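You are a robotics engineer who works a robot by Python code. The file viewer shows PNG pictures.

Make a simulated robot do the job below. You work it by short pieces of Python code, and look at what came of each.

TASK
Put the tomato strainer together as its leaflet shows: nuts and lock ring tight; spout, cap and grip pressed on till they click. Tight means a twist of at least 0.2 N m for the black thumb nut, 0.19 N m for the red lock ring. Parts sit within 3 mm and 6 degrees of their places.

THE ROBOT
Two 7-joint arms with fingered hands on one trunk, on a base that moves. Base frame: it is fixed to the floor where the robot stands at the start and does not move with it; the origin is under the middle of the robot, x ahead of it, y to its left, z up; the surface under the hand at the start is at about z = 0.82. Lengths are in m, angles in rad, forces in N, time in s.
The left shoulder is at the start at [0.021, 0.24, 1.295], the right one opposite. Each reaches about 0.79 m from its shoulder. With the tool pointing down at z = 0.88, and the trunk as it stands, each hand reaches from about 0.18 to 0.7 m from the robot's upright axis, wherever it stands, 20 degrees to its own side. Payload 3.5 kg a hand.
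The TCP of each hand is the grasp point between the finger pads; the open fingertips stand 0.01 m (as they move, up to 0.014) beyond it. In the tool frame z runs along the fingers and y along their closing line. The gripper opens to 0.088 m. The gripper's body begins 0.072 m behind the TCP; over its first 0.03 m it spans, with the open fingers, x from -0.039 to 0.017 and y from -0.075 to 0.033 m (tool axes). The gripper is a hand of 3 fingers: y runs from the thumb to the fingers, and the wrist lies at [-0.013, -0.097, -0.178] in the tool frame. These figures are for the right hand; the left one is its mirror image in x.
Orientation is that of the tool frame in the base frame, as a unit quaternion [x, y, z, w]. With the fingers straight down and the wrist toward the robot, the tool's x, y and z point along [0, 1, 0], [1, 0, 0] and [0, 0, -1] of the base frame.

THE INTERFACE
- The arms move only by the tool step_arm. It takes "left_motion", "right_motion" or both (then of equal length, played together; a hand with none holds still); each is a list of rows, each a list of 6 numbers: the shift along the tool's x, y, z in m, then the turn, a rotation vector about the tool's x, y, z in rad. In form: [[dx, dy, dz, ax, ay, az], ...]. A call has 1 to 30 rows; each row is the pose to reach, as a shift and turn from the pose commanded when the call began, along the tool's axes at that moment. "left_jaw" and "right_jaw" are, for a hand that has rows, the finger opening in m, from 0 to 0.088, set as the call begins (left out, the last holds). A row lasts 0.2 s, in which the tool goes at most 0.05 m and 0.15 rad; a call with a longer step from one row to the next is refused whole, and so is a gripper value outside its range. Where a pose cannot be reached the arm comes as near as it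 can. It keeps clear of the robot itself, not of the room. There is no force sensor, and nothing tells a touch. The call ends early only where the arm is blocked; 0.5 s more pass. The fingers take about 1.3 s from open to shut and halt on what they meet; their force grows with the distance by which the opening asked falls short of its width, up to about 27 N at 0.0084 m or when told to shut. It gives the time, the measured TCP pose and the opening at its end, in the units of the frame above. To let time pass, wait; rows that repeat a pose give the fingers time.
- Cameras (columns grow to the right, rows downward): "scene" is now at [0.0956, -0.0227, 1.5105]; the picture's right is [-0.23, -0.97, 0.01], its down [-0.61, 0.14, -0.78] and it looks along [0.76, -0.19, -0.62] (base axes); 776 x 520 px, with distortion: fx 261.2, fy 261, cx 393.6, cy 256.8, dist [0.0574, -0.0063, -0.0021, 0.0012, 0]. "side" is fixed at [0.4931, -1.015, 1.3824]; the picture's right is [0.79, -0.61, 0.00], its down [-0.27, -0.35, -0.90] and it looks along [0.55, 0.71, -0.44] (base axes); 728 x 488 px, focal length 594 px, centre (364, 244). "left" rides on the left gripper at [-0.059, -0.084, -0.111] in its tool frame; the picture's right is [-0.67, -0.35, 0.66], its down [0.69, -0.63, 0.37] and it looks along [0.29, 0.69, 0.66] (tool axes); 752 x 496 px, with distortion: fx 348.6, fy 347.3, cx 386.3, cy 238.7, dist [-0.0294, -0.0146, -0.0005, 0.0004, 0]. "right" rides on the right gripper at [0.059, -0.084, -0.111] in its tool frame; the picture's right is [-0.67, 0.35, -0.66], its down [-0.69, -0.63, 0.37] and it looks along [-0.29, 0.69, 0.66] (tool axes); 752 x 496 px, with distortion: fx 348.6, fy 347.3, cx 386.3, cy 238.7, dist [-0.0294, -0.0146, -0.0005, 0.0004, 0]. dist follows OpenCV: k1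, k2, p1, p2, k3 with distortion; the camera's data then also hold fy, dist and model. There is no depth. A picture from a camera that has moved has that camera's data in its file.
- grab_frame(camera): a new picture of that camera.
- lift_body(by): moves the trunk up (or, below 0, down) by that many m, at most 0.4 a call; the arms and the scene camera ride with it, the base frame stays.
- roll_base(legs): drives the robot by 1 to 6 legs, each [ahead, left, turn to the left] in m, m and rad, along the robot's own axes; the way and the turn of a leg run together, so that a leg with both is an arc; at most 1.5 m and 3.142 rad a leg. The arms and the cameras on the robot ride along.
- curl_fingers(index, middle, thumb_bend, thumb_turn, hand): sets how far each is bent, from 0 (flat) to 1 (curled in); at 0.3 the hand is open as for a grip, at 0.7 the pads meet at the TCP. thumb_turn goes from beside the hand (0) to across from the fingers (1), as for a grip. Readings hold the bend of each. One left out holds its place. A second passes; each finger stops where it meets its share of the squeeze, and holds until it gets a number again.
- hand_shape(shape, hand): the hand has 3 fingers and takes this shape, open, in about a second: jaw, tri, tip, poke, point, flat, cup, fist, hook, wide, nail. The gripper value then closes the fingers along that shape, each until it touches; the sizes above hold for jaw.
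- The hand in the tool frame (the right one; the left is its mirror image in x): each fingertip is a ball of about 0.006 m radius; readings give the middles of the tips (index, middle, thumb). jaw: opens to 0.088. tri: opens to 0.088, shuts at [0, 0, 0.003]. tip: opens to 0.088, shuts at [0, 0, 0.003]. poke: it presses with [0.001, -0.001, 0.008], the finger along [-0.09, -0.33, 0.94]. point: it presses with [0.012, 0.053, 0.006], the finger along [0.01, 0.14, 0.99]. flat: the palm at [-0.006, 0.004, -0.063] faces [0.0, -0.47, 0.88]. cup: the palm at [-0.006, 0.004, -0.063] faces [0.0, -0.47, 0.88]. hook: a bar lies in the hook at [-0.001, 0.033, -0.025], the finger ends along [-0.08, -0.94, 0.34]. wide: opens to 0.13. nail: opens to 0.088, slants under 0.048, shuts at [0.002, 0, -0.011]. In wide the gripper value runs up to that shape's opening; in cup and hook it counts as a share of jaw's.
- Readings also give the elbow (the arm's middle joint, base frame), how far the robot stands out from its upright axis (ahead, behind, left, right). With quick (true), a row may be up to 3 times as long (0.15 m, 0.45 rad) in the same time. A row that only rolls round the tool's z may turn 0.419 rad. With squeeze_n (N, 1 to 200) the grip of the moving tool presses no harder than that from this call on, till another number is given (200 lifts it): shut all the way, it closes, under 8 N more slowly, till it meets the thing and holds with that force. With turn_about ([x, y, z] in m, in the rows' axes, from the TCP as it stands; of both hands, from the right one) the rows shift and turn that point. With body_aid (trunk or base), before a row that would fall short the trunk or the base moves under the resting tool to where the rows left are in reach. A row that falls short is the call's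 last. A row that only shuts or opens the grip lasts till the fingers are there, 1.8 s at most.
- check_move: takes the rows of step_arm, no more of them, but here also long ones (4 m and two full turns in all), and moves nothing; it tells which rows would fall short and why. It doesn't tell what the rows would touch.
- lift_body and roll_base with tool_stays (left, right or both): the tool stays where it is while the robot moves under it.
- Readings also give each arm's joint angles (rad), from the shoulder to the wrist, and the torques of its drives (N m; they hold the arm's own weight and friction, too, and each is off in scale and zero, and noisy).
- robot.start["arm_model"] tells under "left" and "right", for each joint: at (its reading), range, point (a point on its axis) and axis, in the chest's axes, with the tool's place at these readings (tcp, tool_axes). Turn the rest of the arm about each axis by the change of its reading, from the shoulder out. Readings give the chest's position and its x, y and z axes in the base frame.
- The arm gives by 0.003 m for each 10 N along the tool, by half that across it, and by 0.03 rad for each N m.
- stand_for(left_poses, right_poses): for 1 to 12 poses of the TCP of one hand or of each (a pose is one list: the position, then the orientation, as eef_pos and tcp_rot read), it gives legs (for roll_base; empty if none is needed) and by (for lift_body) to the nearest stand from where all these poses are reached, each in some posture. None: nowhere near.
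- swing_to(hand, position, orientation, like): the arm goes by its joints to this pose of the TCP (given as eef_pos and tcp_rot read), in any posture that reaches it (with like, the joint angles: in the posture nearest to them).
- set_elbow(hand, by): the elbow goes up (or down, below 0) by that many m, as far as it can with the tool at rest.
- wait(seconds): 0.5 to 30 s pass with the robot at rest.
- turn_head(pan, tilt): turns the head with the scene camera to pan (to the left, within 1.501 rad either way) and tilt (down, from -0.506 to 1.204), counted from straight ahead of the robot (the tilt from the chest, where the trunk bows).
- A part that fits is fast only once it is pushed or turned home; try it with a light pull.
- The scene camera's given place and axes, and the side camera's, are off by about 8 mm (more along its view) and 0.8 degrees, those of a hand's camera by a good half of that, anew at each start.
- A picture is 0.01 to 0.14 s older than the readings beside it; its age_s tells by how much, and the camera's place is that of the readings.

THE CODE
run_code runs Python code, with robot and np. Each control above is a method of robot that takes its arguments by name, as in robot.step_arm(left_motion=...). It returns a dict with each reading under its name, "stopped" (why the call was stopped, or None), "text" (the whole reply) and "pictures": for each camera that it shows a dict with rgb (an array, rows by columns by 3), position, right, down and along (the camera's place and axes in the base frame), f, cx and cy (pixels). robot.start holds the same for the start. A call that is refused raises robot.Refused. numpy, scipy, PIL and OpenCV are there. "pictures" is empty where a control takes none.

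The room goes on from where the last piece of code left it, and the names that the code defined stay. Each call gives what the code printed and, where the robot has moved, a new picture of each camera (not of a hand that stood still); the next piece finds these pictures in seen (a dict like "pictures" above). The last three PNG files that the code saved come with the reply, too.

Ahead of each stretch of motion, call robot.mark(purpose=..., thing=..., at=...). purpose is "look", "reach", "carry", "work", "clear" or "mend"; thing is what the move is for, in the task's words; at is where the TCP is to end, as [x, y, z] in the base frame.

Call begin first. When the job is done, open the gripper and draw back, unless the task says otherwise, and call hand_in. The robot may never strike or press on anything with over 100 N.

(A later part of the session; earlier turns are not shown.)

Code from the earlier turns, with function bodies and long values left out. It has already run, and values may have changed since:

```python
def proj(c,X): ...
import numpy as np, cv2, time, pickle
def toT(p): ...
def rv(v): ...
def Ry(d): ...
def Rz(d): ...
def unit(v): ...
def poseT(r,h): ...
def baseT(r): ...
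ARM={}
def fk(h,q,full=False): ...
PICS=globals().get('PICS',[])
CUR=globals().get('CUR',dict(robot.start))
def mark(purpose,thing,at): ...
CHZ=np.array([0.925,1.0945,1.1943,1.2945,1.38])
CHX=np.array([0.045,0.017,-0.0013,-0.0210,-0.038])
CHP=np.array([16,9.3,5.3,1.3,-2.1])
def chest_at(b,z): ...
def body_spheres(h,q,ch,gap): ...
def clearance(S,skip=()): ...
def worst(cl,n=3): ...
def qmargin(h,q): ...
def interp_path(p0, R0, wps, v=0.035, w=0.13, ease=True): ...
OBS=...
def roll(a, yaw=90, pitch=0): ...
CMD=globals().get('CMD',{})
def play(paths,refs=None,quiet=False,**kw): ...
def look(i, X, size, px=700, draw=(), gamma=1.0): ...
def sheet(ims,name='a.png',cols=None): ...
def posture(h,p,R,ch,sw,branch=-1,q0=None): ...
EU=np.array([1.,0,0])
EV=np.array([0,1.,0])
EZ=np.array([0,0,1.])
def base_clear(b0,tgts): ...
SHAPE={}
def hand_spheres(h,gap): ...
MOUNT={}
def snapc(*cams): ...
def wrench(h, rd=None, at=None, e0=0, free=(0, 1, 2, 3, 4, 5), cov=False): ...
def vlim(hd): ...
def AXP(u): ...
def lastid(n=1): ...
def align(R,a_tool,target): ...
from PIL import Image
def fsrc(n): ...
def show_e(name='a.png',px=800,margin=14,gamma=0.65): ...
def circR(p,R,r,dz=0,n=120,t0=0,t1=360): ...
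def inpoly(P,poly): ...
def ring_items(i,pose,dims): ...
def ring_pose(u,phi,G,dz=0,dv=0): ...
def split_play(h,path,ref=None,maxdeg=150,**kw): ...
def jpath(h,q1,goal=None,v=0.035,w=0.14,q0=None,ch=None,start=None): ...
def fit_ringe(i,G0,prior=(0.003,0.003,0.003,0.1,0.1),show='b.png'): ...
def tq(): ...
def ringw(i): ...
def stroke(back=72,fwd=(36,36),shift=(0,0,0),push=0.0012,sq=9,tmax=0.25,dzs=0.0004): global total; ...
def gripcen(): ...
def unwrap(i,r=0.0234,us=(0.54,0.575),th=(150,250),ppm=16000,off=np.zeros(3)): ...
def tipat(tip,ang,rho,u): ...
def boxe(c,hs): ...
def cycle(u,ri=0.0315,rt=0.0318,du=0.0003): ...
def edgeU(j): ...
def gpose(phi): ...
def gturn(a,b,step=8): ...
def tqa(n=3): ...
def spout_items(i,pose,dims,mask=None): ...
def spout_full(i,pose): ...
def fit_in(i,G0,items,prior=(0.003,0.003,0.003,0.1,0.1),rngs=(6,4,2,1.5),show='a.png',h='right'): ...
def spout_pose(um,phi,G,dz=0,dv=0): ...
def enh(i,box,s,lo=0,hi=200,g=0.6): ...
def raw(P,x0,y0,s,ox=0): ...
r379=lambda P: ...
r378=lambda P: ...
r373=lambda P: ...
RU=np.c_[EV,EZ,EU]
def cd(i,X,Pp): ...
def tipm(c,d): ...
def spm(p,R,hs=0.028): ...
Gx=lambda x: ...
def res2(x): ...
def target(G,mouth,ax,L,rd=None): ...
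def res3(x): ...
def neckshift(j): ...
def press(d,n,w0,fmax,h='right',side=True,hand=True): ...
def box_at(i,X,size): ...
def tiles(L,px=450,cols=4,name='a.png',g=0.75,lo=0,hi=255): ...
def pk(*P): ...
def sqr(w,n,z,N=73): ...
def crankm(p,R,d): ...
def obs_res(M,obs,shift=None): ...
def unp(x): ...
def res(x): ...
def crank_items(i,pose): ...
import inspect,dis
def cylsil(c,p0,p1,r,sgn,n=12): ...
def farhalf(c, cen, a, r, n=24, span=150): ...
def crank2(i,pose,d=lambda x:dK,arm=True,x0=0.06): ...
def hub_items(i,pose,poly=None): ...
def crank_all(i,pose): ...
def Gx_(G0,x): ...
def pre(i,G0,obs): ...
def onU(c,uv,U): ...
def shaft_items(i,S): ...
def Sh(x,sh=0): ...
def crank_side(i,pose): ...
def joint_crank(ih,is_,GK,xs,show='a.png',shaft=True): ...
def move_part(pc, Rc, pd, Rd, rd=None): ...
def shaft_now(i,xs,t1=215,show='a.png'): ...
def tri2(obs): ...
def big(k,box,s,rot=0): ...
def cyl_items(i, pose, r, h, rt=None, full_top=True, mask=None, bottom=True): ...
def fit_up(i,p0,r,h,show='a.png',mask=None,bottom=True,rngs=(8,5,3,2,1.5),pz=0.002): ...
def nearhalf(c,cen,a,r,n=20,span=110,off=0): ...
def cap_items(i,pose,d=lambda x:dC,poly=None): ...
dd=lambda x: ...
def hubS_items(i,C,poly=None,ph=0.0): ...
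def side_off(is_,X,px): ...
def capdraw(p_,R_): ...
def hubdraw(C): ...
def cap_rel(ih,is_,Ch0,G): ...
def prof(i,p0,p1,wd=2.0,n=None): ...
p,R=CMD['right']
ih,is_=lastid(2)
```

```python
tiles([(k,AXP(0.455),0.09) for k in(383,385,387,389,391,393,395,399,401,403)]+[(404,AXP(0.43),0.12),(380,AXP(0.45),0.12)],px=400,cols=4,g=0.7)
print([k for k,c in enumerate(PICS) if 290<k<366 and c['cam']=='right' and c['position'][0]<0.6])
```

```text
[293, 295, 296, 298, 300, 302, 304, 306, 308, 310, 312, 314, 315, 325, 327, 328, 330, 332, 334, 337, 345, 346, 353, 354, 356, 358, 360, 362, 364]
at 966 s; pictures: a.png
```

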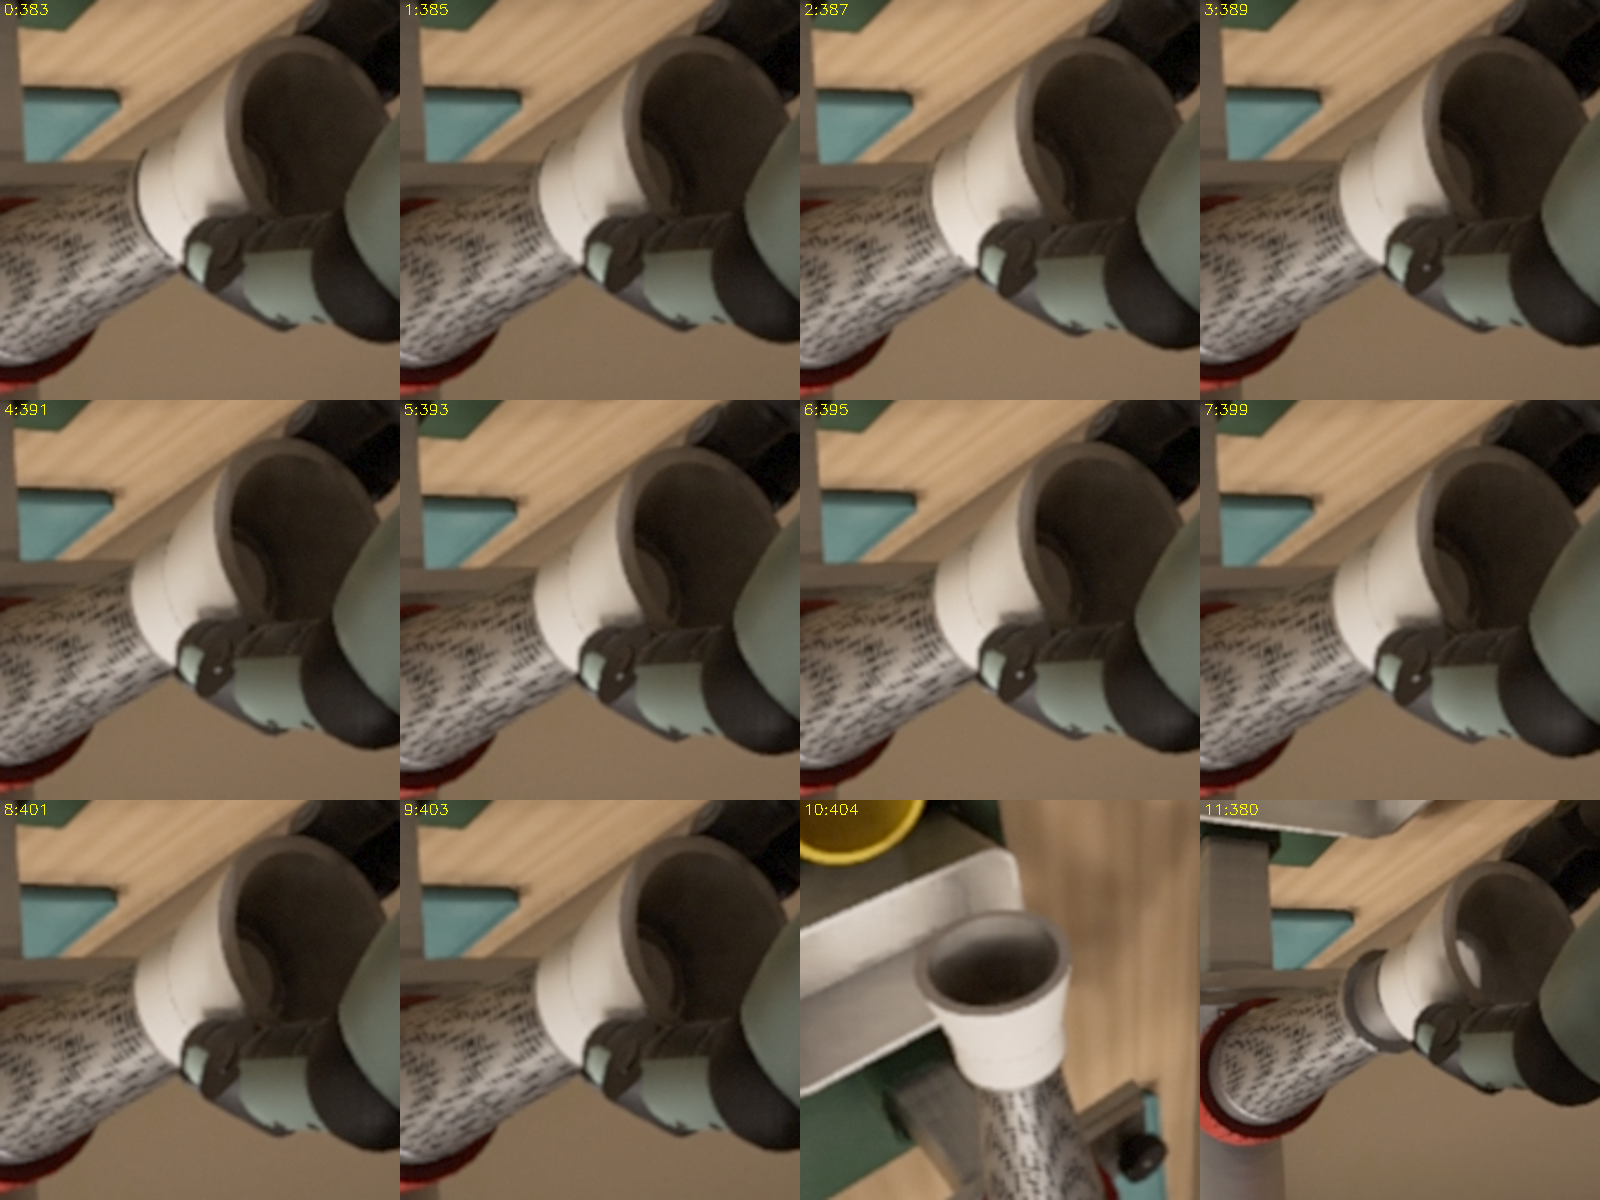

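```python
u=np.ravel(proj(PICS[477],AXP(0.697))); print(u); x0,y0=int(u[0])-8,int(u[1])-7
ims=[]
for k in(413,446,459,475,477,479,481,483):
    a=PICS[k]['rgb'][y0:y0+16,x0:x0+18]; im=Image.fromarray((255*(a/255.)**0.7).astype(np.uint8)).resize((18*22,16*22),Image.NEAREST); ims.append(im)
sheet(ims,'a.png',4)
for k in(477,479,481):
    print(k); print(PICS[k]['rgb'][y0+3:y0+13,x0+3:x0+14].mean(2).astype(int))
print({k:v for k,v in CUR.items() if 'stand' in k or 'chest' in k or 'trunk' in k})
fsrc('chest_at'); fsrc('base_clear'); fsrc('hand_spheres')
```

```text
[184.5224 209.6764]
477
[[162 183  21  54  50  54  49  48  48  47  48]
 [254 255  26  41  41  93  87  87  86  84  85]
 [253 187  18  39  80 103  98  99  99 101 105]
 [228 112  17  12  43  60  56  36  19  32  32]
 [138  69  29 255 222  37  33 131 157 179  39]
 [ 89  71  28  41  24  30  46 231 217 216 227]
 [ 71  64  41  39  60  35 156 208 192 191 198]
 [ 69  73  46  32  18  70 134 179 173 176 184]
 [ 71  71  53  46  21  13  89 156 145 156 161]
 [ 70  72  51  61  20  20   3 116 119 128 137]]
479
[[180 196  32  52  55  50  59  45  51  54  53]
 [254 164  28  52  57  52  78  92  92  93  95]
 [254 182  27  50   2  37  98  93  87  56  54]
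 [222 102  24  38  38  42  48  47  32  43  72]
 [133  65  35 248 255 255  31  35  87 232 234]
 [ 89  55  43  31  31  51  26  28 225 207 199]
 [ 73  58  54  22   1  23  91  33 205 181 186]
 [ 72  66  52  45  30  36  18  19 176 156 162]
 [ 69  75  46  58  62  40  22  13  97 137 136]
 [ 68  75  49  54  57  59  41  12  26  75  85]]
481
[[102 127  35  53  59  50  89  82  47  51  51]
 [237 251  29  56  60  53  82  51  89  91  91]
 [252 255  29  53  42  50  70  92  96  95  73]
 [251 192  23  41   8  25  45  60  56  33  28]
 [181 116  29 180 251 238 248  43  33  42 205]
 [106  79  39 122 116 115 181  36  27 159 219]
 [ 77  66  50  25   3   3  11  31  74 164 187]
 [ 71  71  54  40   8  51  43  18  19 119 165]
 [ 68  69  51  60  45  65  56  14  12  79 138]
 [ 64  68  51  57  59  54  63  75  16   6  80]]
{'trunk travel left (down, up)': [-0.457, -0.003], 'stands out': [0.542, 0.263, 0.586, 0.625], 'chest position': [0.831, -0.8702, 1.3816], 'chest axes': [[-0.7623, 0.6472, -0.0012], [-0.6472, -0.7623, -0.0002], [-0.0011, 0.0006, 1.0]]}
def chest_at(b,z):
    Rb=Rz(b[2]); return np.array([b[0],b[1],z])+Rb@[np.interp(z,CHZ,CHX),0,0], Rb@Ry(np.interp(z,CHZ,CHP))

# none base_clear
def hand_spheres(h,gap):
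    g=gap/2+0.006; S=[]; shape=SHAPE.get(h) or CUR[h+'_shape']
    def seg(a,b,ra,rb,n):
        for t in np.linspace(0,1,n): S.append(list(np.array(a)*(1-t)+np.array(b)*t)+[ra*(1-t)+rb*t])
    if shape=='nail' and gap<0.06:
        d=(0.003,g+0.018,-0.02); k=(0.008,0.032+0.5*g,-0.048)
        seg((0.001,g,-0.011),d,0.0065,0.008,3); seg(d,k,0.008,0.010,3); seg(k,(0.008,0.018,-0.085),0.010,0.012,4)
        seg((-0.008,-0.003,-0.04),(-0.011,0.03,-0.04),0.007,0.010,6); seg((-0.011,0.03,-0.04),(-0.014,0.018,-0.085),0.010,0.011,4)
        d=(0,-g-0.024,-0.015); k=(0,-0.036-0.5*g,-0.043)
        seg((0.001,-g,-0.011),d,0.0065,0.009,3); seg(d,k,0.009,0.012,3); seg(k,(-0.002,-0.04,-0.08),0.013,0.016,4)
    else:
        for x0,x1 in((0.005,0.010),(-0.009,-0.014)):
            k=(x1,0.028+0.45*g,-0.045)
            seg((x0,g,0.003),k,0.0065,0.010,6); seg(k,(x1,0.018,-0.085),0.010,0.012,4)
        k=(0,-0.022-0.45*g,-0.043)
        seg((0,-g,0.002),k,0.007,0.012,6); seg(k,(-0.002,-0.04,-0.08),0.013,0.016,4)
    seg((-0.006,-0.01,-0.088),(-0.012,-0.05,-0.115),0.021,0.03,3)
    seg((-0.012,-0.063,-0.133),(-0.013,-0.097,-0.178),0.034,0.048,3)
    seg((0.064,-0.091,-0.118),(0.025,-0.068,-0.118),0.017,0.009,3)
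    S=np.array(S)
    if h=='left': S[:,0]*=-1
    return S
at 966 s; pictures: a.png
```

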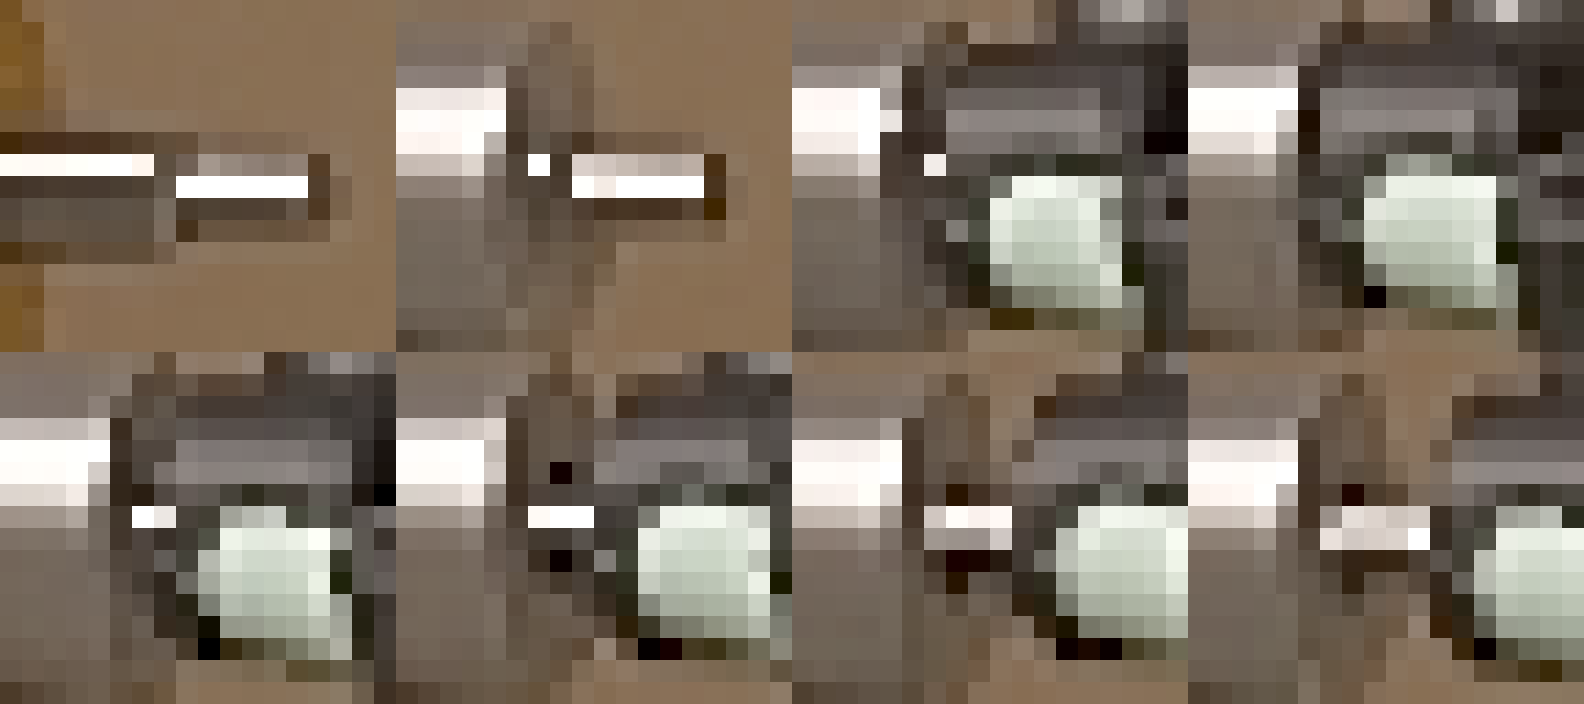

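```python
print(CHZ,CHX,CHP)
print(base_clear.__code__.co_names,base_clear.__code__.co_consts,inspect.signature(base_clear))
print(baseT(CUR),poseT(CUR,'left'),CUR['left_joint angles'],CUR['left_shape'],CUR['left_finger_gap'])
print(ARM['left'] if 'left' in ARM else ARM)
print({k:OBS[k] for k in('table','leaflet','strut','fridge','shelf','bracketL','wall')})
print(robot.start['text'][:3000])
fsrc('body_spheres'); fsrc('fk'); fsrc('ik')
```

```text
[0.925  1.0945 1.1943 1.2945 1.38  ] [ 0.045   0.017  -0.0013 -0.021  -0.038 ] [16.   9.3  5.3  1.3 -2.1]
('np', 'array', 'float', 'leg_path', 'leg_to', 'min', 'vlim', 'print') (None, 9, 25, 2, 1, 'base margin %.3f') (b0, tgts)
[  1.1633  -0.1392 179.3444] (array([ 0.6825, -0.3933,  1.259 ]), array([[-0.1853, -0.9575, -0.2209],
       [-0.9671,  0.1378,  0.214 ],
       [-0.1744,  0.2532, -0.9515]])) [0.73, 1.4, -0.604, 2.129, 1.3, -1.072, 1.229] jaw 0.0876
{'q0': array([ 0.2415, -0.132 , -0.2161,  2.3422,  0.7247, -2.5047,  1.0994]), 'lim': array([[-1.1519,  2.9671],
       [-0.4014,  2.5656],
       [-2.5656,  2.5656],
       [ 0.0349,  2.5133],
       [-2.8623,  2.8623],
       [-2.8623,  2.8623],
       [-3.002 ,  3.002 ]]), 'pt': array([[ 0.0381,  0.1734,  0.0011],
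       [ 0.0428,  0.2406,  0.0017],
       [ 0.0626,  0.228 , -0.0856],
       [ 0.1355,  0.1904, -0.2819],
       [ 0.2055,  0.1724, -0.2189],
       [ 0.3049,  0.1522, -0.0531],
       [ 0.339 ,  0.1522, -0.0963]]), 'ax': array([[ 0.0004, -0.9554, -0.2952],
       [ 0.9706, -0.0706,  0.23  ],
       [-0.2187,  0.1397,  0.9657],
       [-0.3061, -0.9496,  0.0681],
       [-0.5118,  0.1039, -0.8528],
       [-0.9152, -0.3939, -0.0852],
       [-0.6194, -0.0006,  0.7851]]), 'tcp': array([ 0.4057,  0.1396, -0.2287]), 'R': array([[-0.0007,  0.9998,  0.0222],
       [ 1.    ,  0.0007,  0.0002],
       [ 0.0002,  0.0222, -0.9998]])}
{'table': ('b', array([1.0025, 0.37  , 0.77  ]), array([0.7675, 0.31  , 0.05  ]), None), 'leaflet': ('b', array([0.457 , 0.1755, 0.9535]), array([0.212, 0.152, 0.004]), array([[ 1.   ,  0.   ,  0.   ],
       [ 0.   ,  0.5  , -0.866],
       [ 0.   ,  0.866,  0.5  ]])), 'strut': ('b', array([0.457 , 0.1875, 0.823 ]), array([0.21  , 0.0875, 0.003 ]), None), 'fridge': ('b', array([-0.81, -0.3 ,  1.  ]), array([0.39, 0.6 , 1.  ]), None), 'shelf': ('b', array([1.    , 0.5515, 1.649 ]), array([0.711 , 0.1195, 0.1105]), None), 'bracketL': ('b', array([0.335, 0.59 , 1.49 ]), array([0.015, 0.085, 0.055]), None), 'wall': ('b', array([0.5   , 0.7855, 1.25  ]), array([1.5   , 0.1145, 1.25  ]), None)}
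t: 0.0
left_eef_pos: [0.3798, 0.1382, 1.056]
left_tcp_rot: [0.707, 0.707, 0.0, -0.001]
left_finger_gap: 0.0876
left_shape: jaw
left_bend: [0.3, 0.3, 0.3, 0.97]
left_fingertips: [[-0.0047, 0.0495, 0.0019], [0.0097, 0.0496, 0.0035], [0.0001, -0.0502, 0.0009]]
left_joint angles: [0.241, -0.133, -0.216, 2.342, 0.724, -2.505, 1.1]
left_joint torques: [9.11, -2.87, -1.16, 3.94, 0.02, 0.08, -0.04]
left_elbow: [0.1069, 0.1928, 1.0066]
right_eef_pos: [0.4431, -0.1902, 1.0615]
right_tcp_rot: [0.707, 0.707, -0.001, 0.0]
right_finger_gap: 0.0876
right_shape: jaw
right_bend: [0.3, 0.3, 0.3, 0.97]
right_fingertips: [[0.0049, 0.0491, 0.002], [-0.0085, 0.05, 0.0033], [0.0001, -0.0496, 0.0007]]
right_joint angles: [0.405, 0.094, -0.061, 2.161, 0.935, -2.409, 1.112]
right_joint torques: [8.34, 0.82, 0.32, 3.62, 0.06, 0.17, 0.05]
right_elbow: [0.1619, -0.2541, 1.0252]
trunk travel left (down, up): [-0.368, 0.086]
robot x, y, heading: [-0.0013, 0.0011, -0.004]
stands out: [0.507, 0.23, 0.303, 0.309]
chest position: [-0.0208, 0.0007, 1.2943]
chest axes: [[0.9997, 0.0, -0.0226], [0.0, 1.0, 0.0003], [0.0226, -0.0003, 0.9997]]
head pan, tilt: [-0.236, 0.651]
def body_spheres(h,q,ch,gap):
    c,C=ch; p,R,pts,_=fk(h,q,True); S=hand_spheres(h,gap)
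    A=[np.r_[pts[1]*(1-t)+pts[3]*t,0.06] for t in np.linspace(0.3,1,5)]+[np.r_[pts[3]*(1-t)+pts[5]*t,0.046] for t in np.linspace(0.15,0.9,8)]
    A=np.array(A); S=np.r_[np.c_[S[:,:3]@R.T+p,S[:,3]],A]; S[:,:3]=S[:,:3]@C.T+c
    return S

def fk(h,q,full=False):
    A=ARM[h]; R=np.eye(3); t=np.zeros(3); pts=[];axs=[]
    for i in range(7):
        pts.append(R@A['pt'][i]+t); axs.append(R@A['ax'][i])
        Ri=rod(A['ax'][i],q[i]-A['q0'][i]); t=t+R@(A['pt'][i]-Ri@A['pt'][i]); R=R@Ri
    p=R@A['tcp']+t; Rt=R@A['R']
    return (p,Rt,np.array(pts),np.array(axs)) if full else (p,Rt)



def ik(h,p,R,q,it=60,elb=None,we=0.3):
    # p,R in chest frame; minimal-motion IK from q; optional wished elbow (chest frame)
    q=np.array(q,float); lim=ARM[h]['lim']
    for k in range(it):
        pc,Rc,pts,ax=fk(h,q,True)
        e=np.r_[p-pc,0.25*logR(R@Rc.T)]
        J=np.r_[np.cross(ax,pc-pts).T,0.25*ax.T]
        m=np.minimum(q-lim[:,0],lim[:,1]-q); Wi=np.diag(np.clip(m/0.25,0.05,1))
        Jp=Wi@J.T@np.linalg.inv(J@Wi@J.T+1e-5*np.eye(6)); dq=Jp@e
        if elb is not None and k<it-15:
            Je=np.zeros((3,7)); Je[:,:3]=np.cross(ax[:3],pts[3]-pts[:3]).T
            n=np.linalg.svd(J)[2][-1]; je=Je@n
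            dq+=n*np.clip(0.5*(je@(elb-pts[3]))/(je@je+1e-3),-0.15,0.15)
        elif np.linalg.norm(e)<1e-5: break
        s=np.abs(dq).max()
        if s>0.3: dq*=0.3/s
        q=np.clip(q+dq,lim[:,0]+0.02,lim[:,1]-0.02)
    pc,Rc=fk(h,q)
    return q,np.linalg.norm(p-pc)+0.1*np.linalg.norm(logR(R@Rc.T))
at 966 s; pictures: none, as the robot has not moved
```

```python
print([(h,round(float(vlim(h)),3)) for h in range(90,181,10)])
def wristpos(h,p,R):
    w=np.array([-0.013,-0.097,-0.178]); 
    if h=='left': w[0]*=-1
    return p+R@w
def shoulder(h,b,z):
    c,C=chest_at(np.array(b,float),z); return c+C@ARM[h]['pt'][1]
q=np.array(CUR['right_joint angles']); 
for e in(0.05,0.3,0.6,1.0):
    qq=q.copy(); qq[3]=e; pts=fk('right',qq,True)[2]; print(e,np.linalg.norm(pts[5]-pts[1]),np.linalg.norm(pts[6]-pts[1]))
# left: fingertip at the auger under the neck, tool roughly down
res=[]
for hd in range(90,151,10):
    for bU in np.arange(0.55,1.1,0.05):
        for z in(1.0,1.1,1.2,1.3):
            b=[bU,vlim(hd)-0.005,hd]; sl=shoulder('left',b,z); sr=shoulder('right',b,z)
            best=9
            for yaw in range(40,141,10):
                R=roll(0,yaw); p=np.array([0.617,0.445,1.003])-R@np.array([-0.012,0.053,0.012]); best=min(best,np.linalg.norm(wristpos('left',p,R)-sl))
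            br=min(np.linalg.norm(wristpos('right',AXP(0.704),rv(EU*np.radians(a))@roll(-90,90))-sr) for a in range(-60,31,10))
            res.append((round(max(best,br),3),round(best,3),round(br,3),hd,round(bU,2),z))
res.sort(); print(*res[:12],sep='\n')
```

```text
[(90, -0.128), (100, -0.155), (110, -0.178), (120, -0.196), (130, -0.204), (140, -0.204), (150, -0.196), (160, -0.178), (170, -0.155), (180, -0.128)]
0.05 0.5883109677272289 0.6402221863321691
0.3 0.589079015540184 0.6384296647486574
0.6 0.5778839673233759 0.6231838266723004
1.0 0.5428697052489364 0.5812682629520781
(np.float64(0.416), np.float64(0.415), np.float64(0.416), 90, np.float64(0.75), 1.0)
(np.float64(0.426), np.float64(0.426), np.float64(0.406), 90, np.float64(0.7), 1.0)
(np.float64(0.429), np.float64(0.419), np.float64(0.429), 90, np.float64(0.65), 1.1)
(np.float64(0.432), np.float64(0.408), np.float64(0.432), 90, np.float64(0.8), 1.0)
(np.float64(0.433), np.float64(0.403), np.float64(0.433), 90, np.float64(0.7), 1.1)
(np.float64(0.439), np.float64(0.439), np.float64(0.431), 90, np.float64(0.6), 1.1)
(np.float64(0.441), np.float64(0.441), np.float64(0.402), 90, np.float64(0.65), 1.0)
(np.float64(0.442), np.float64(0.391), np.float64(0.442), 90, np.float64(0.75), 1.1)
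(np.float64(0.452), np.float64(0.452), np.float64(0.439), 100, np.float64(0.8), 1.1)
(np.float64(0.453), np.float64(0.405), np.float64(0.453), 90, np.float64(0.85), 1.0)
(np.float64(0.457), np.float64(0.384), np.float64(0.457), 90, np.float64(0.8), 1.1)
(np.float64(0.458), np.float64(0.448), np.float64(0.458), 100, np.float64(0.85), 1.1)
at 966 s; pictures: none, as the robot has not moved
```

```python
_hs0=hand_spheres
def hand_spheres(h,gap):
    shape=SHAPE.get(h) or CUR[h+'_shape']
    if shape!='point': return _hs0(h,gap)
    S=[]
    def seg(a,b,ra,rb,n):
        for t in np.linspace(0,1,n): S.append(list(np.array(a)*(1-t)+np.array(b)*t)+[ra*(1-t)+rb*t])
    seg((0.012,0.052,0.0),(0.011,0.046,-0.045),0.0065,0.010,6); seg((0.011,0.046,-0.045),(0.010,0.025,-0.08),0.010,0.012,4)
    seg((-0.012,-0.005,-0.04),(-0.013,0.02,-0.03),0.009,0.012,6); seg((-0.013,0.02,-0.03),(-0.014,0.02,-0.08),0.012,0.012,4)
    seg((0.005,0.005,-0.02),(0.0,-0.03,-0.043),0.009,0.013,6); seg((0,-0.03,-0.043),(-0.002,-0.04,-0.08),0.013,0.016,4)
    seg((-0.006,-0.01,-0.088),(-0.012,-0.05,-0.115),0.021,0.03,3)
    seg((-0.012,-0.063,-0.133),(-0.013,-0.097,-0.178),0.034,0.048,3)
    seg((0.064,-0.091,-0.118),(0.025,-0.068,-0.118),0.017,0.009,3)
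    S=np.array(S)
    if h=='left': S[:,0]*=-1
    return S
FT=np.array([-0.012,0.053,0.006]); FD=unit(np.array([-0.01,0.14,0.99]))
def scan(h,p,R,b,zc,gap,skip=(),sws=range(0,181,15),branches=(-1,1),top=2):
    ch=chest_at(np.array(b,float),zc); out=[]
    for br in branches:
        for sw in sws:
            try: q,e=posture(h,p,R,ch,sw,br)
            except Exception as ex: continue
            if e>0.002: continue
            m=qmargin(h,q); cl=clearance(body_spheres(h,q,ch,gap),skip)
            out.append((min(m.min()/0.3,min(v[0] for v in cl.values())/0.03,1.5),br,sw,q,m.min(),worst(cl,2)))
    out.sort(key=lambda z:-z[0]); return out[:top]
SHAPE['left']='point'
def Rleft(rollU,yawd,pitch=0):
    # finger along +U, tool y along +V, then rolled about U, then yawed
    R0=np.c_[np.cross(EV,EU),EV,EU]; R0=align(R0,FD,EU); return Rz(yawd)@Ry(pitch)@rv(EU*np.radians(rollU))@R0
for bU in(0.52,0.6,0.68):
  for zc in(1.38,1.28):
    b=[bU,-0.14,90]; print('==',bU,zc)
    for o in scan('right',AXP(0.704),roll(-90,90),b,zc,0.013,('shaft','hub','karm'),top=1): print(' R',o[1:3],np.round(o[3],2),'%.2f'%o[4],o[5])
    for ru,yw in((0,0),(-40,0),(-70,0),(-40,12)):
        R=Rleft(ru,yw); p=AXP(0.444)-R@FT
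        for o in scan('left',p,R,b,zc,0.05,('spout','scrD'),top=1): print(' L',ru,yw,o[1:3],np.round(o[3],2),'%.2f'%o[4],o[5])
```

```text
== 0.52 1.38
 L -40 0 (-1, 180) [ 1.16  0.36 -2.55  0.66 -1.46 -1.22  0.03] 0.02 leaflet/fore -2 scrC/finger 46
 L -70 0 (-1, 165) [ 1.11  0.39 -2.09  0.42 -2.31 -1.26  0.97] 0.39 leaflet/fore 39 scrC/finger 46
 L -40 12 (-1, 180) [ 1.27  0.41 -2.55  1.01 -1.11 -1.07 -0.36] 0.02 leaflet/fore -21 scrC/finger 45
== 0.52 1.28
 R (1, 15) [ 0.59  0.31  0.13  0.8  -1.59  1.28  2.59] 0.41 hTube/finger 26 hNeck/finger 56
 L 0 0 (-1, 90) [ 0.79  0.7  -1.21  1.07 -2.61 -0.82 -0.64] 0.25 leaflet/fore 2 scrC/finger 46
 L -40 0 (1, 150) [ 1.51  0.73 -2.34  1.3   0.99  0.95  2.4 ] 0.22 leaflet/fore 9 scrC/finger 46
 L -70 0 (1, 120) [ 1.3   0.84 -1.75  1.17 -0.16  0.84 -2.53] 0.47 scrC/finger 46 leaflet/fore 46
 L -40 12 (-1, 180) [ 1.64  0.63 -2.55  1.51 -1.03 -1.03 -0.56] 0.02 leaflet/fore -16 scrC/finger 45
== 0.6 1.38
 L -40 0 (-1, 180) [ 1.05  0.45 -2.53  0.46 -1.53 -1.4   0.23] 0.04 leaflet/fore -11 scrC/finger 46
 L -40 12 (-1, 180) [ 1.2   0.54 -2.55  0.94 -1.27 -1.17 -0.21] 0.02 leaflet/fore -23 scrC/finger 45
== 0.6 1.28
 R (1, 15) [ 0.56  0.21  0.    0.92 -1.53  1.06  2.7 ] 0.30 hTube/finger 26 hNeck/finger 56
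 L 0 0 (-1, 105) [ 0.84  0.81 -1.37  0.97 -2.4  -1.07 -0.56] 0.46 leaflet/fore -21 scrC/finger 46
 L -40 0 (1, 150) [ 1.43  0.87 -2.3   1.22  0.73  1.07  2.5 ] 0.26 leaflet/fore 3 scrC/finger 46
 L -70 0 (1, 120) [ 1.23  0.94 -1.68  1.07 -0.29  1.07 -2.61] 0.39 leaflet/fore 36 scrC/finger 46
 L -40 12 (-1, 165) [ 1.58  0.81 -2.55  1.46 -1.28 -1.06 -0.41] 0.02 leaflet/fore -19 scrC/finger 45
== 0.68 1.38
 L -40 12 (-1, 180) [ 1.1   0.62 -2.55  0.74 -1.38 -1.32  0.01] 0.02 leaflet/fore -29 scrC/finger 45
== 0.68 1.28
 R (1, 15) [ 0.59  0.12 -0.13  0.93 -1.45  0.86  2.73] 0.27 hTube/finger 26 hNeck/finger 56
 L 0 0 (1, 180) [ 1.18  0.69 -2.55  0.72  0.91  1.77  1.62] 0.02 leaflet/fore -39 scrC/finger 46
 L -40 0 (-1, 180) [ 1.43  0.86 -2.55  1.03 -1.64 -1.41  0.1 ] 0.02 leaflet/fore -0 scrC/finger 46
 L -70 0 (-1, 150) [ 1.37  0.9  -2.2   0.85 -2.26 -1.42  0.97] 0.36 leaflet/fore 41 scrC/finger 46
 L -40 12 (-1, 165) [ 1.51  0.93 -2.55  1.33 -1.48 -1.16 -0.21] 0.02 leaflet/fore -23 scrC/finger 45
at 966 s; pictures: none, as the robot has not moved
```

```python
def Rneck(yaw,tilt=0):
    R0=roll(0,yaw); R0=align(R0,FD,-EZ); return rv(EU*np.radians(tilt))@R0
import time; t0=time.time()
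for hd,bU in((90,0.7),(90,0.8),(90,0.88),(100,0.85),(110,0.9)):
  for zc in(1.38,1.30):
    b=[bU,float(vlim(hd))-0.012,hd]; print('==',np.round(b,3),zc)
    for a in(0,-25):
        for o in scan('right',AXP(0.704),rv(EU*np.radians(a))@roll(-90,90),b,zc,0.013,('shaft','hub','karm'),top=1,sws=range(0,121,20)): print(' R',a,o[1:3],np.round(o[3],2),'%.2f'%o[4],o[5])
    for yw in(60,90):
        R=Rneck(yw); p=np.array([0.612,0.445,1.004])-R@FT
        for o in scan('left',p,R,b,zc,0.05,('hNeck','hTube','hCollar'),top=1,sws=range(0,141,20)): print(' L',yw,o[1:3],np.round(o[3],2),'%.2f'%o[4],o[5])
print(time.time()-t0)
```

```text
== [ 0.7  -0.14 90.  ] 1.38
 L 60 (-1, 140) [ 1.52  0.55 -2.17  1.22  1.77 -0.36  0.63] 0.40 ring/finger 12 gasket/finger 18
 L 90 (1, 140) [ 1.58  0.45 -2.18  1.31  1.39 -0.69  1.74] 0.39 ring/finger 18 gasket/finger 25
== [ 0.7  -0.14 90.  ] 1.3
 R 0 (1, 20) [ 0.65  0.11 -0.23  0.76 -1.22  0.83  2.55] 0.45 hTube/finger 26 hNeck/finger 56
 R -25 (-1, 100) [ 1.03  0.52 -1.48  0.98 -2.44 -0.42 -0.44] 0.42 hTube/finger 26 postP/finger 56
 L 60 (-1, 140) [ 1.77  0.71 -2.17  1.48  1.75 -0.45  0.75] 0.40 ring/finger 12 gasket/finger 18
 L 90 (1, 120) [ 1.59  0.71 -1.81  1.56  1.42 -1.08  1.72] 0.76 ring/finger 18 gasket/finger 25
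== [ 0.8  -0.14 90.  ] 1.38
 L 60 (-1, 140) [ 1.46  0.76 -2.15  1.25  2.04 -0.33  0.17] 0.41 ring/finger 12 gasket/finger 18
 L 90 (1, 120) [ 1.32  0.79 -1.82  1.42  1.25 -0.83  1.5 ] 0.74 ring/finger 18 gasket/finger 25
== [ 0.8  -0.14 90.  ] 1.3
 R 0 (1, 120) [ 1.01  0.1  -1.41  0.48  0.59  0.73  1.83] 0.45 hTube/finger 26 hNeck/finger 56
 R -25 (-1, 60) [ 0.88  0.18 -0.93  0.79  2.54 -0.34  0.32] 0.33 hTube/finger 26 postP/finger 56
 L 60 (-1, 140) [ 1.74  0.92 -2.21  1.5   1.98 -0.39  0.33] 0.35 ring/finger 12 gasket/finger 18
 L 90 (1, 120) [ 1.54  0.96 -1.82  1.65  1.38 -0.96  1.53] 0.75 ring/finger 18 gasket/finger 25
== [ 0.88 -0.14 90.  ] 1.38
 L 60 (1, 100) [ 0.97  0.94 -1.28  1.18 -1.83  0.82  2.78] 0.22 ring/finger 12 gasket/finger 18
 L 90 (1, 140) [ 1.47  0.87 -2.17  1.4   1.3  -0.49  1.38] 0.39 ring/finger 18 gasket/finger 25
== [ 0.88 -0.14 90.  ] 1.3
 R -25 (-1, 40) [ 1.21 -0.15 -1.98  0.23 -1.93 -0.53 -0.31] 0.19 hTube/finger 26 hNeck/finger 56
 L 60 (1, 140) [ 1.68  1.06 -2.22  1.43 -1.03  0.42  2.79] 0.21 ring/finger 12 gasket/finger 18
 L 90 (1, 140) [ 1.76  1.02 -2.26  1.63  1.42 -0.57  1.37] 0.31 ring/finger 18 gasket/finger 25
== [  0.85   -0.167 100.   ] 1.38
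 L 60 (1, 140) [ 1.31  0.45 -1.9   0.59 -0.96  0.72  2.35] 0.56 ring/finger 12 gasket/finger 18
 L 90 (1, 140) [ 1.46  0.47 -2.13  0.96  1.84 -0.53  0.88] 0.44 ring/finger 18 gasket/finger 25
== [  0.85   -0.167 100.   ] 1.3
 R 0 (1, 120) [ 1.    0.15 -1.36  0.44  0.71  0.71  1.75] 0.40 hTube/finger 26 hNeck/finger 56
 R -25 (1, 80) [ 0.97  0.3  -1.18  0.77  0.27  0.22  2.62] 0.38 hTube/finger 26 postP/finger 56
 L 60 (1, 100) [ 1.31  0.71 -1.36  1.02 -1.77  0.99  2.7 ] 0.30 ring/finger 12 gasket/finger 18
 L 90 (-1, 140) [ 1.72  0.65 -2.14  1.26  1.79 -0.61  1.04] 0.43 ring/finger 18 gasket/finger 25
== [  0.9   -0.19 110.  ] 1.38
== [  0.9   -0.19 110.  ] 1.3
 R 0 (-1, 80) [ 0.92  0.17 -0.91  0.4  -2.49 -0.62 -1.01] 0.36 hTube/finger 26 hNeck/finger 56
 R -25 (-1, 80) [ 0.94  0.37 -1.13  0.76 -2.44 -0.18 -0.72] 0.42 hTube/finger 26 postP/finger 56
 L 90 (-1, 140) [ 1.51  0.36 -1.75  0.64  2.03 -0.88  0.48] 0.60 ring/finger 18 gasket/finger 25
43.77061867713928
at 966 s; pictures: none, as the robot has not moved
```

```python
dr=[circR(AXP(0.4437),RU,0.0105),circR(AXP(0.4437),RU,0.0145)]
sheet([look(379,AXP(0.444),0.06,520,draw=dr,gamma=0.7),look(378,AXP(0.444),0.06,520,draw=dr,gamma=0.7),look(373,AXP(0.444),0.06,520,draw=dr,gamma=0.7),look(403,AXP(0.43),0.07,520,draw=[circR(AXP(0.416),RU,0.018),circR(AXP(0.4437),RU,0.0105)],gamma=0.5),look(404,AXP(0.425),0.07,520,draw=[circR(AXP(0.416),RU,0.018),circR(AXP(0.416),RU,0.0225)],gamma=0.6),look(376,poseT(PICS[376]['rd'],'right')[0],0.08,520,gamma=0.6)],'a.png',3)
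print(PICS[486]['position'], MOUNT.keys(), CUR['left_elbow'], toT(CUR['left_elbow']))
fsrc('drive'); fsrc('leg_to'); fsrc('leg_path'); fsrc('sim')
```

```text
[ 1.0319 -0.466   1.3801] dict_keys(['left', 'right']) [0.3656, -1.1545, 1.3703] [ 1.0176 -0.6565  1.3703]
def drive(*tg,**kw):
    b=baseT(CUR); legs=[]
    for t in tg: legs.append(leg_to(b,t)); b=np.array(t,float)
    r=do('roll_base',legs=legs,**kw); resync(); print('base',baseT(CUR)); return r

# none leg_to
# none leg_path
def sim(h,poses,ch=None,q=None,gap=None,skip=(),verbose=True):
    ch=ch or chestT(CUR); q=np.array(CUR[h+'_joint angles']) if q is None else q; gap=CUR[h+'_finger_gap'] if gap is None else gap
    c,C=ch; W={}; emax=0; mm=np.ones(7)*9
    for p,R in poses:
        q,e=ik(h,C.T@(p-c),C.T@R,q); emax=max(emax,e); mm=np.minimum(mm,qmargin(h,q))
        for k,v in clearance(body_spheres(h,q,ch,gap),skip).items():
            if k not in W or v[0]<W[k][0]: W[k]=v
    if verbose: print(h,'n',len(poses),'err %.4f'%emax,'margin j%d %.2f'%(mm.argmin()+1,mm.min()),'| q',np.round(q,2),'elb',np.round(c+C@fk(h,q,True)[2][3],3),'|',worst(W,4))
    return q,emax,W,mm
at 966 s; pictures: a.png
```

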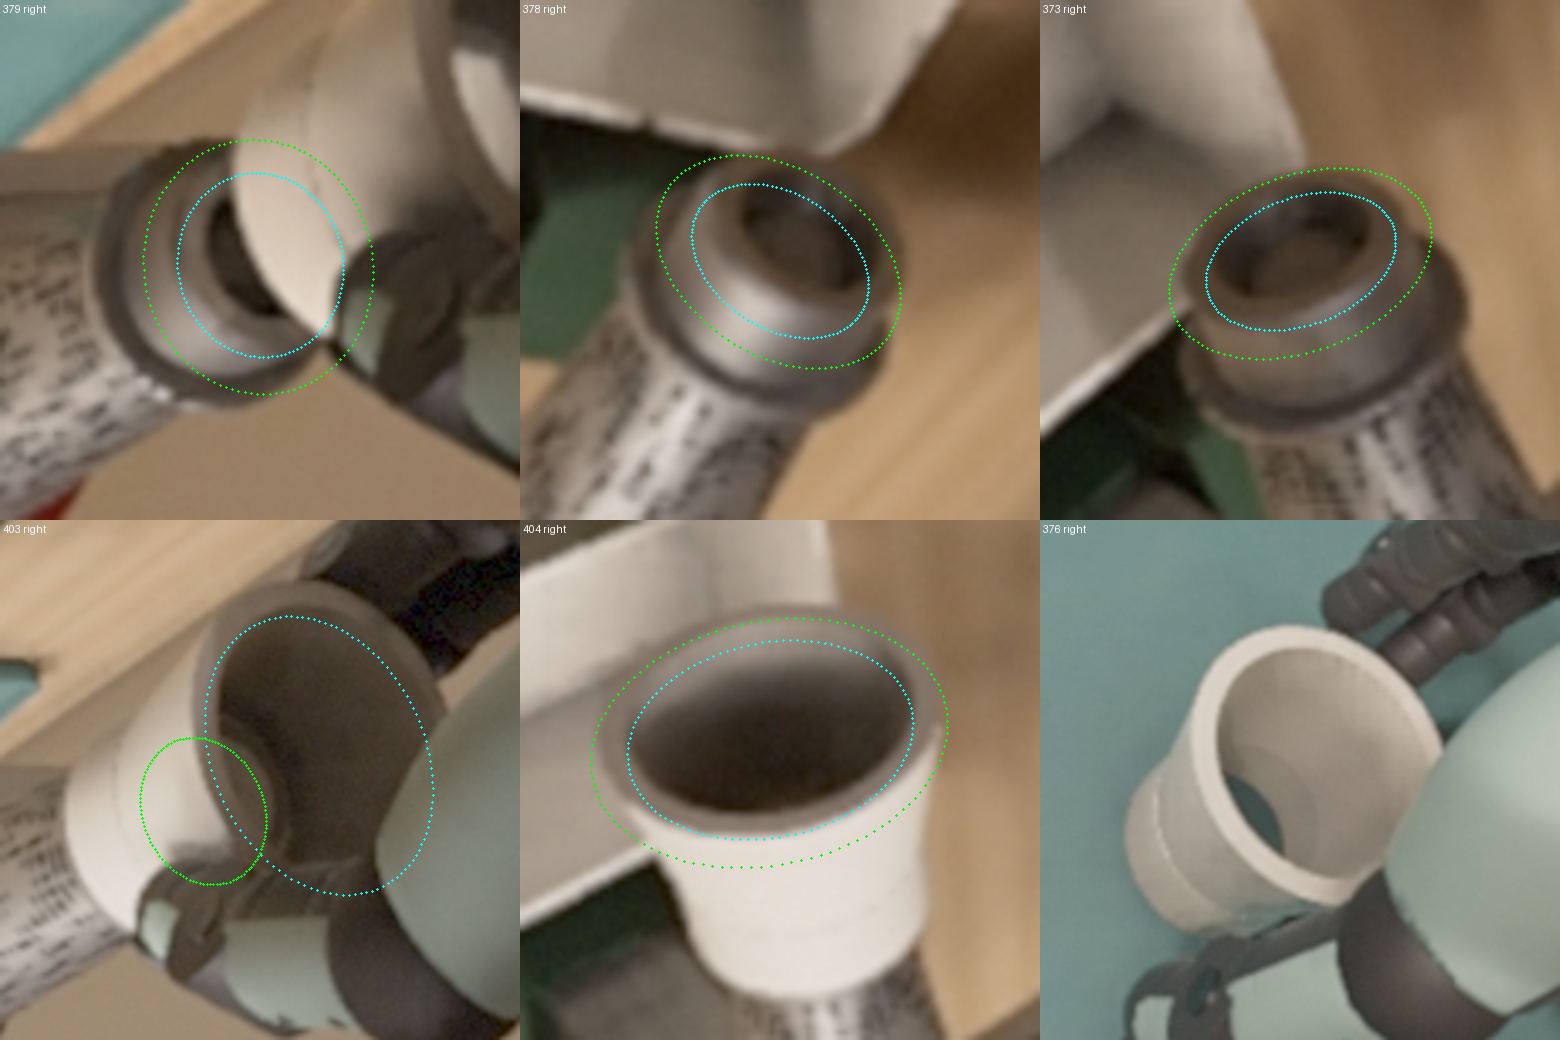

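```python
L=[k for k in range(270,366) if PICS[k]['cam'] in('right','scene')]
ok=[]
for k in L:
    c=PICS[k]; X=AXP(0.445); d=(X-c['position'])@c['along']; u=np.ravel(proj(c,X)); H,W=c['rgb'].shape[:2]
    if d>0.05 and d<0.35 and 20<u[0]<W-20 and 20<u[1]<H-20: ok.append(k)
print(ok,[np.round(PICS[k]['position'],2).tolist() for k in ok])
mk=[np.array([AXP(u) for u in np.arange(0.43,0.471,0.01)])]
sheet([look(k,AXP(0.45),0.07,260,draw=mk,gamma=0.7) for k in ok[:30]],'a.png',6)
```

```text
[278, 280, 281, 282, 283, 284, 285, 288, 293, 295, 296, 298, 300, 302, 304, 306, 308, 310, 312, 314, 315, 325, 327, 328, 330] [[0.35, 0.36, 1.19], [0.3, 0.36, 1.0], [0.36, 0.36, 1.0], [0.38, 0.36, 1.07], [0.38, 0.37, 1.06], [0.44, 0.36, 1.08], [0.46, 0.36, 1.09], [0.4, 0.36, 1.12], [0.27, 0.37, 1.19], [0.25, 0.37, 1.09], [0.34, 0.37, 1.09], [0.38, 0.37, 1.09], [0.37, 0.37, 1.09], [0.38, 0.37, 1.09], [0.37, 0.37, 1.09], [0.37, 0.37, 1.09], [0.37, 0.37, 1.09], [0.38, 0.37, 1.08], [0.39, 0.37, 1.08], [0.39, 0.37, 1.08], [0.37, 0.38, 1.23], [0.29, 0.42, 1.2], [0.28, 0.4, 1.07], [0.4, 0.41, 1.07], [0.42, 0.4, 1.07]]
at 966 s; pictures: a.png
```

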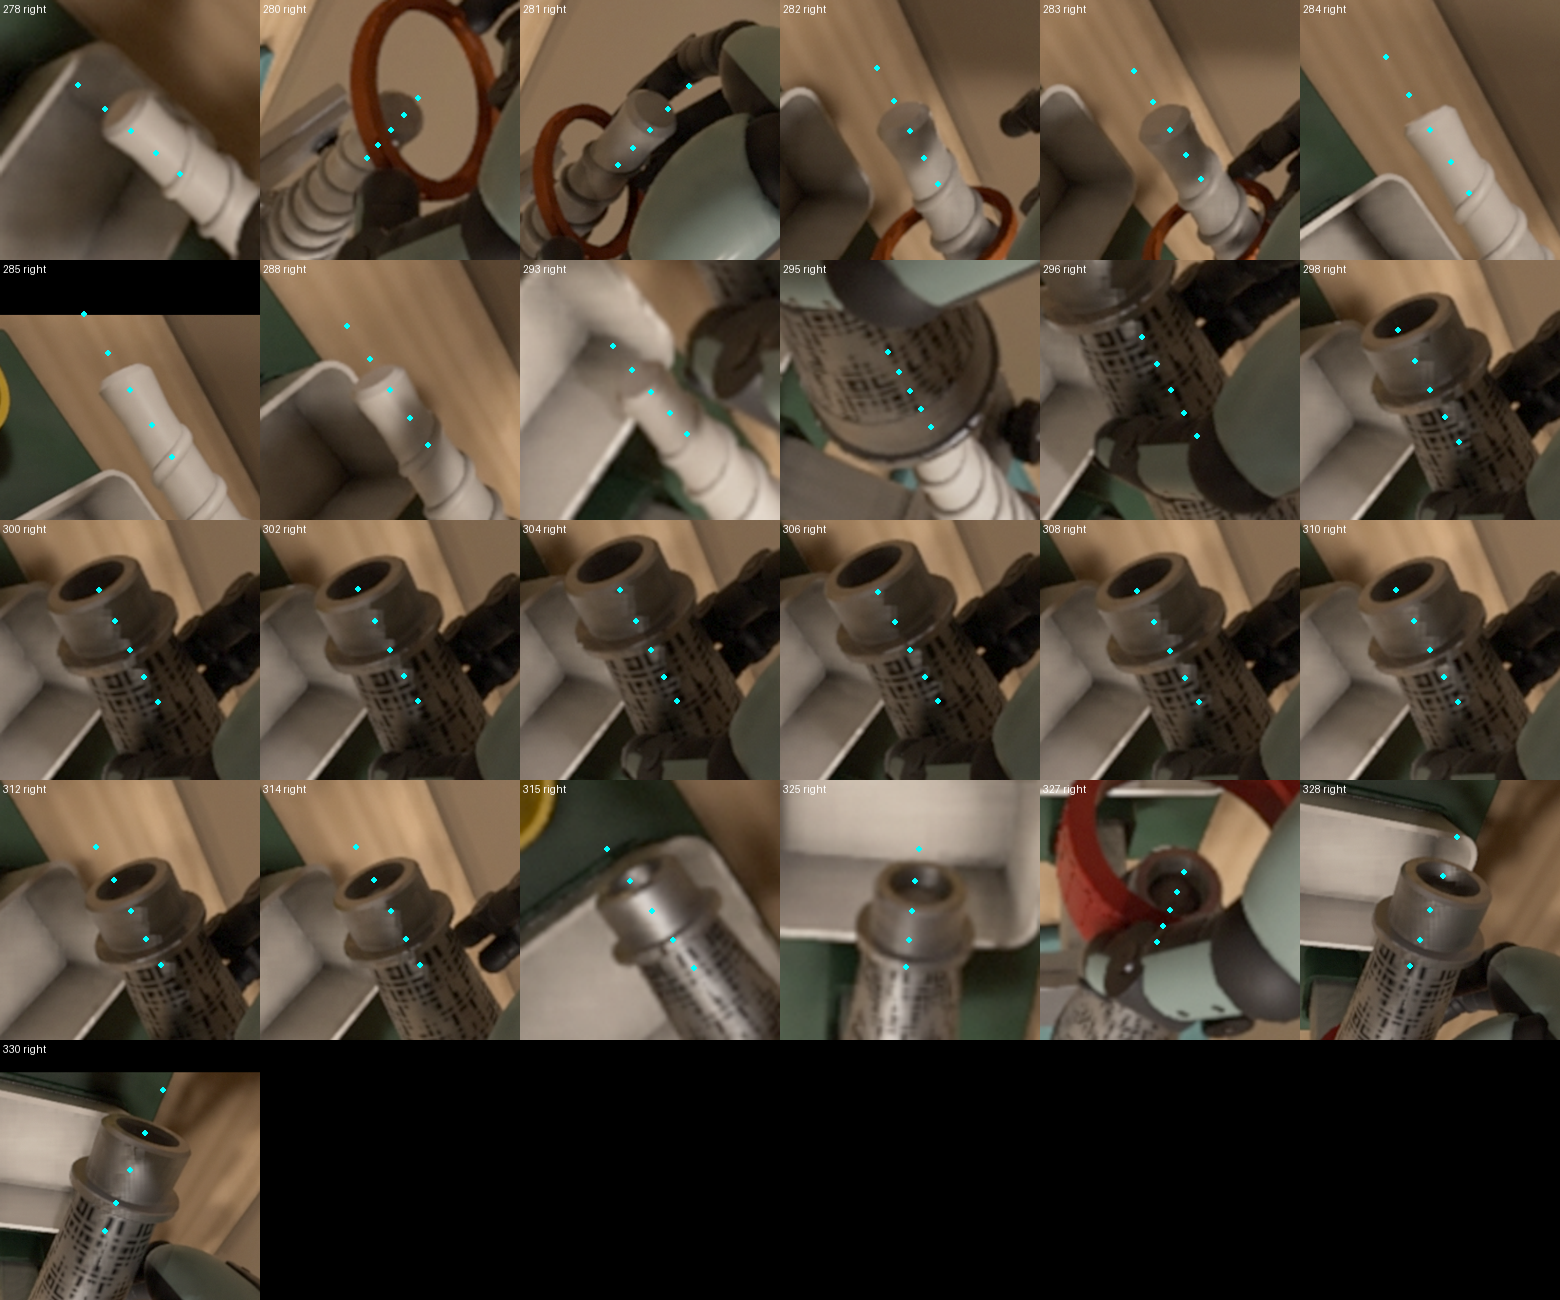

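```python
tiles([(k,AXP(0.447),0.035) for k in(278,281,282,284,285,288,314,315,325,328,330,378)],px=400,cols=4,g=0.7)
S=[k for k in range(240,408) if PICS[k]['cam']=='side']; print(S)
```

```text
[243, 245, 247, 249, 251, 253, 255, 258, 260, 262, 265, 279, 289, 294, 297, 299, 301, 303, 305, 307, 309, 311, 313, 316, 319, 326, 329, 331, 333, 335, 336, 338, 339, 340, 341, 342, 343, 344, 347, 348, 349, 350, 351, 352, 355, 357, 359, 361, 363, 365, 372, 382, 384, 386, 388, 390, 392, 394, 396, 398, 400, 402, 406]
at 966 s; pictures: a.png
```

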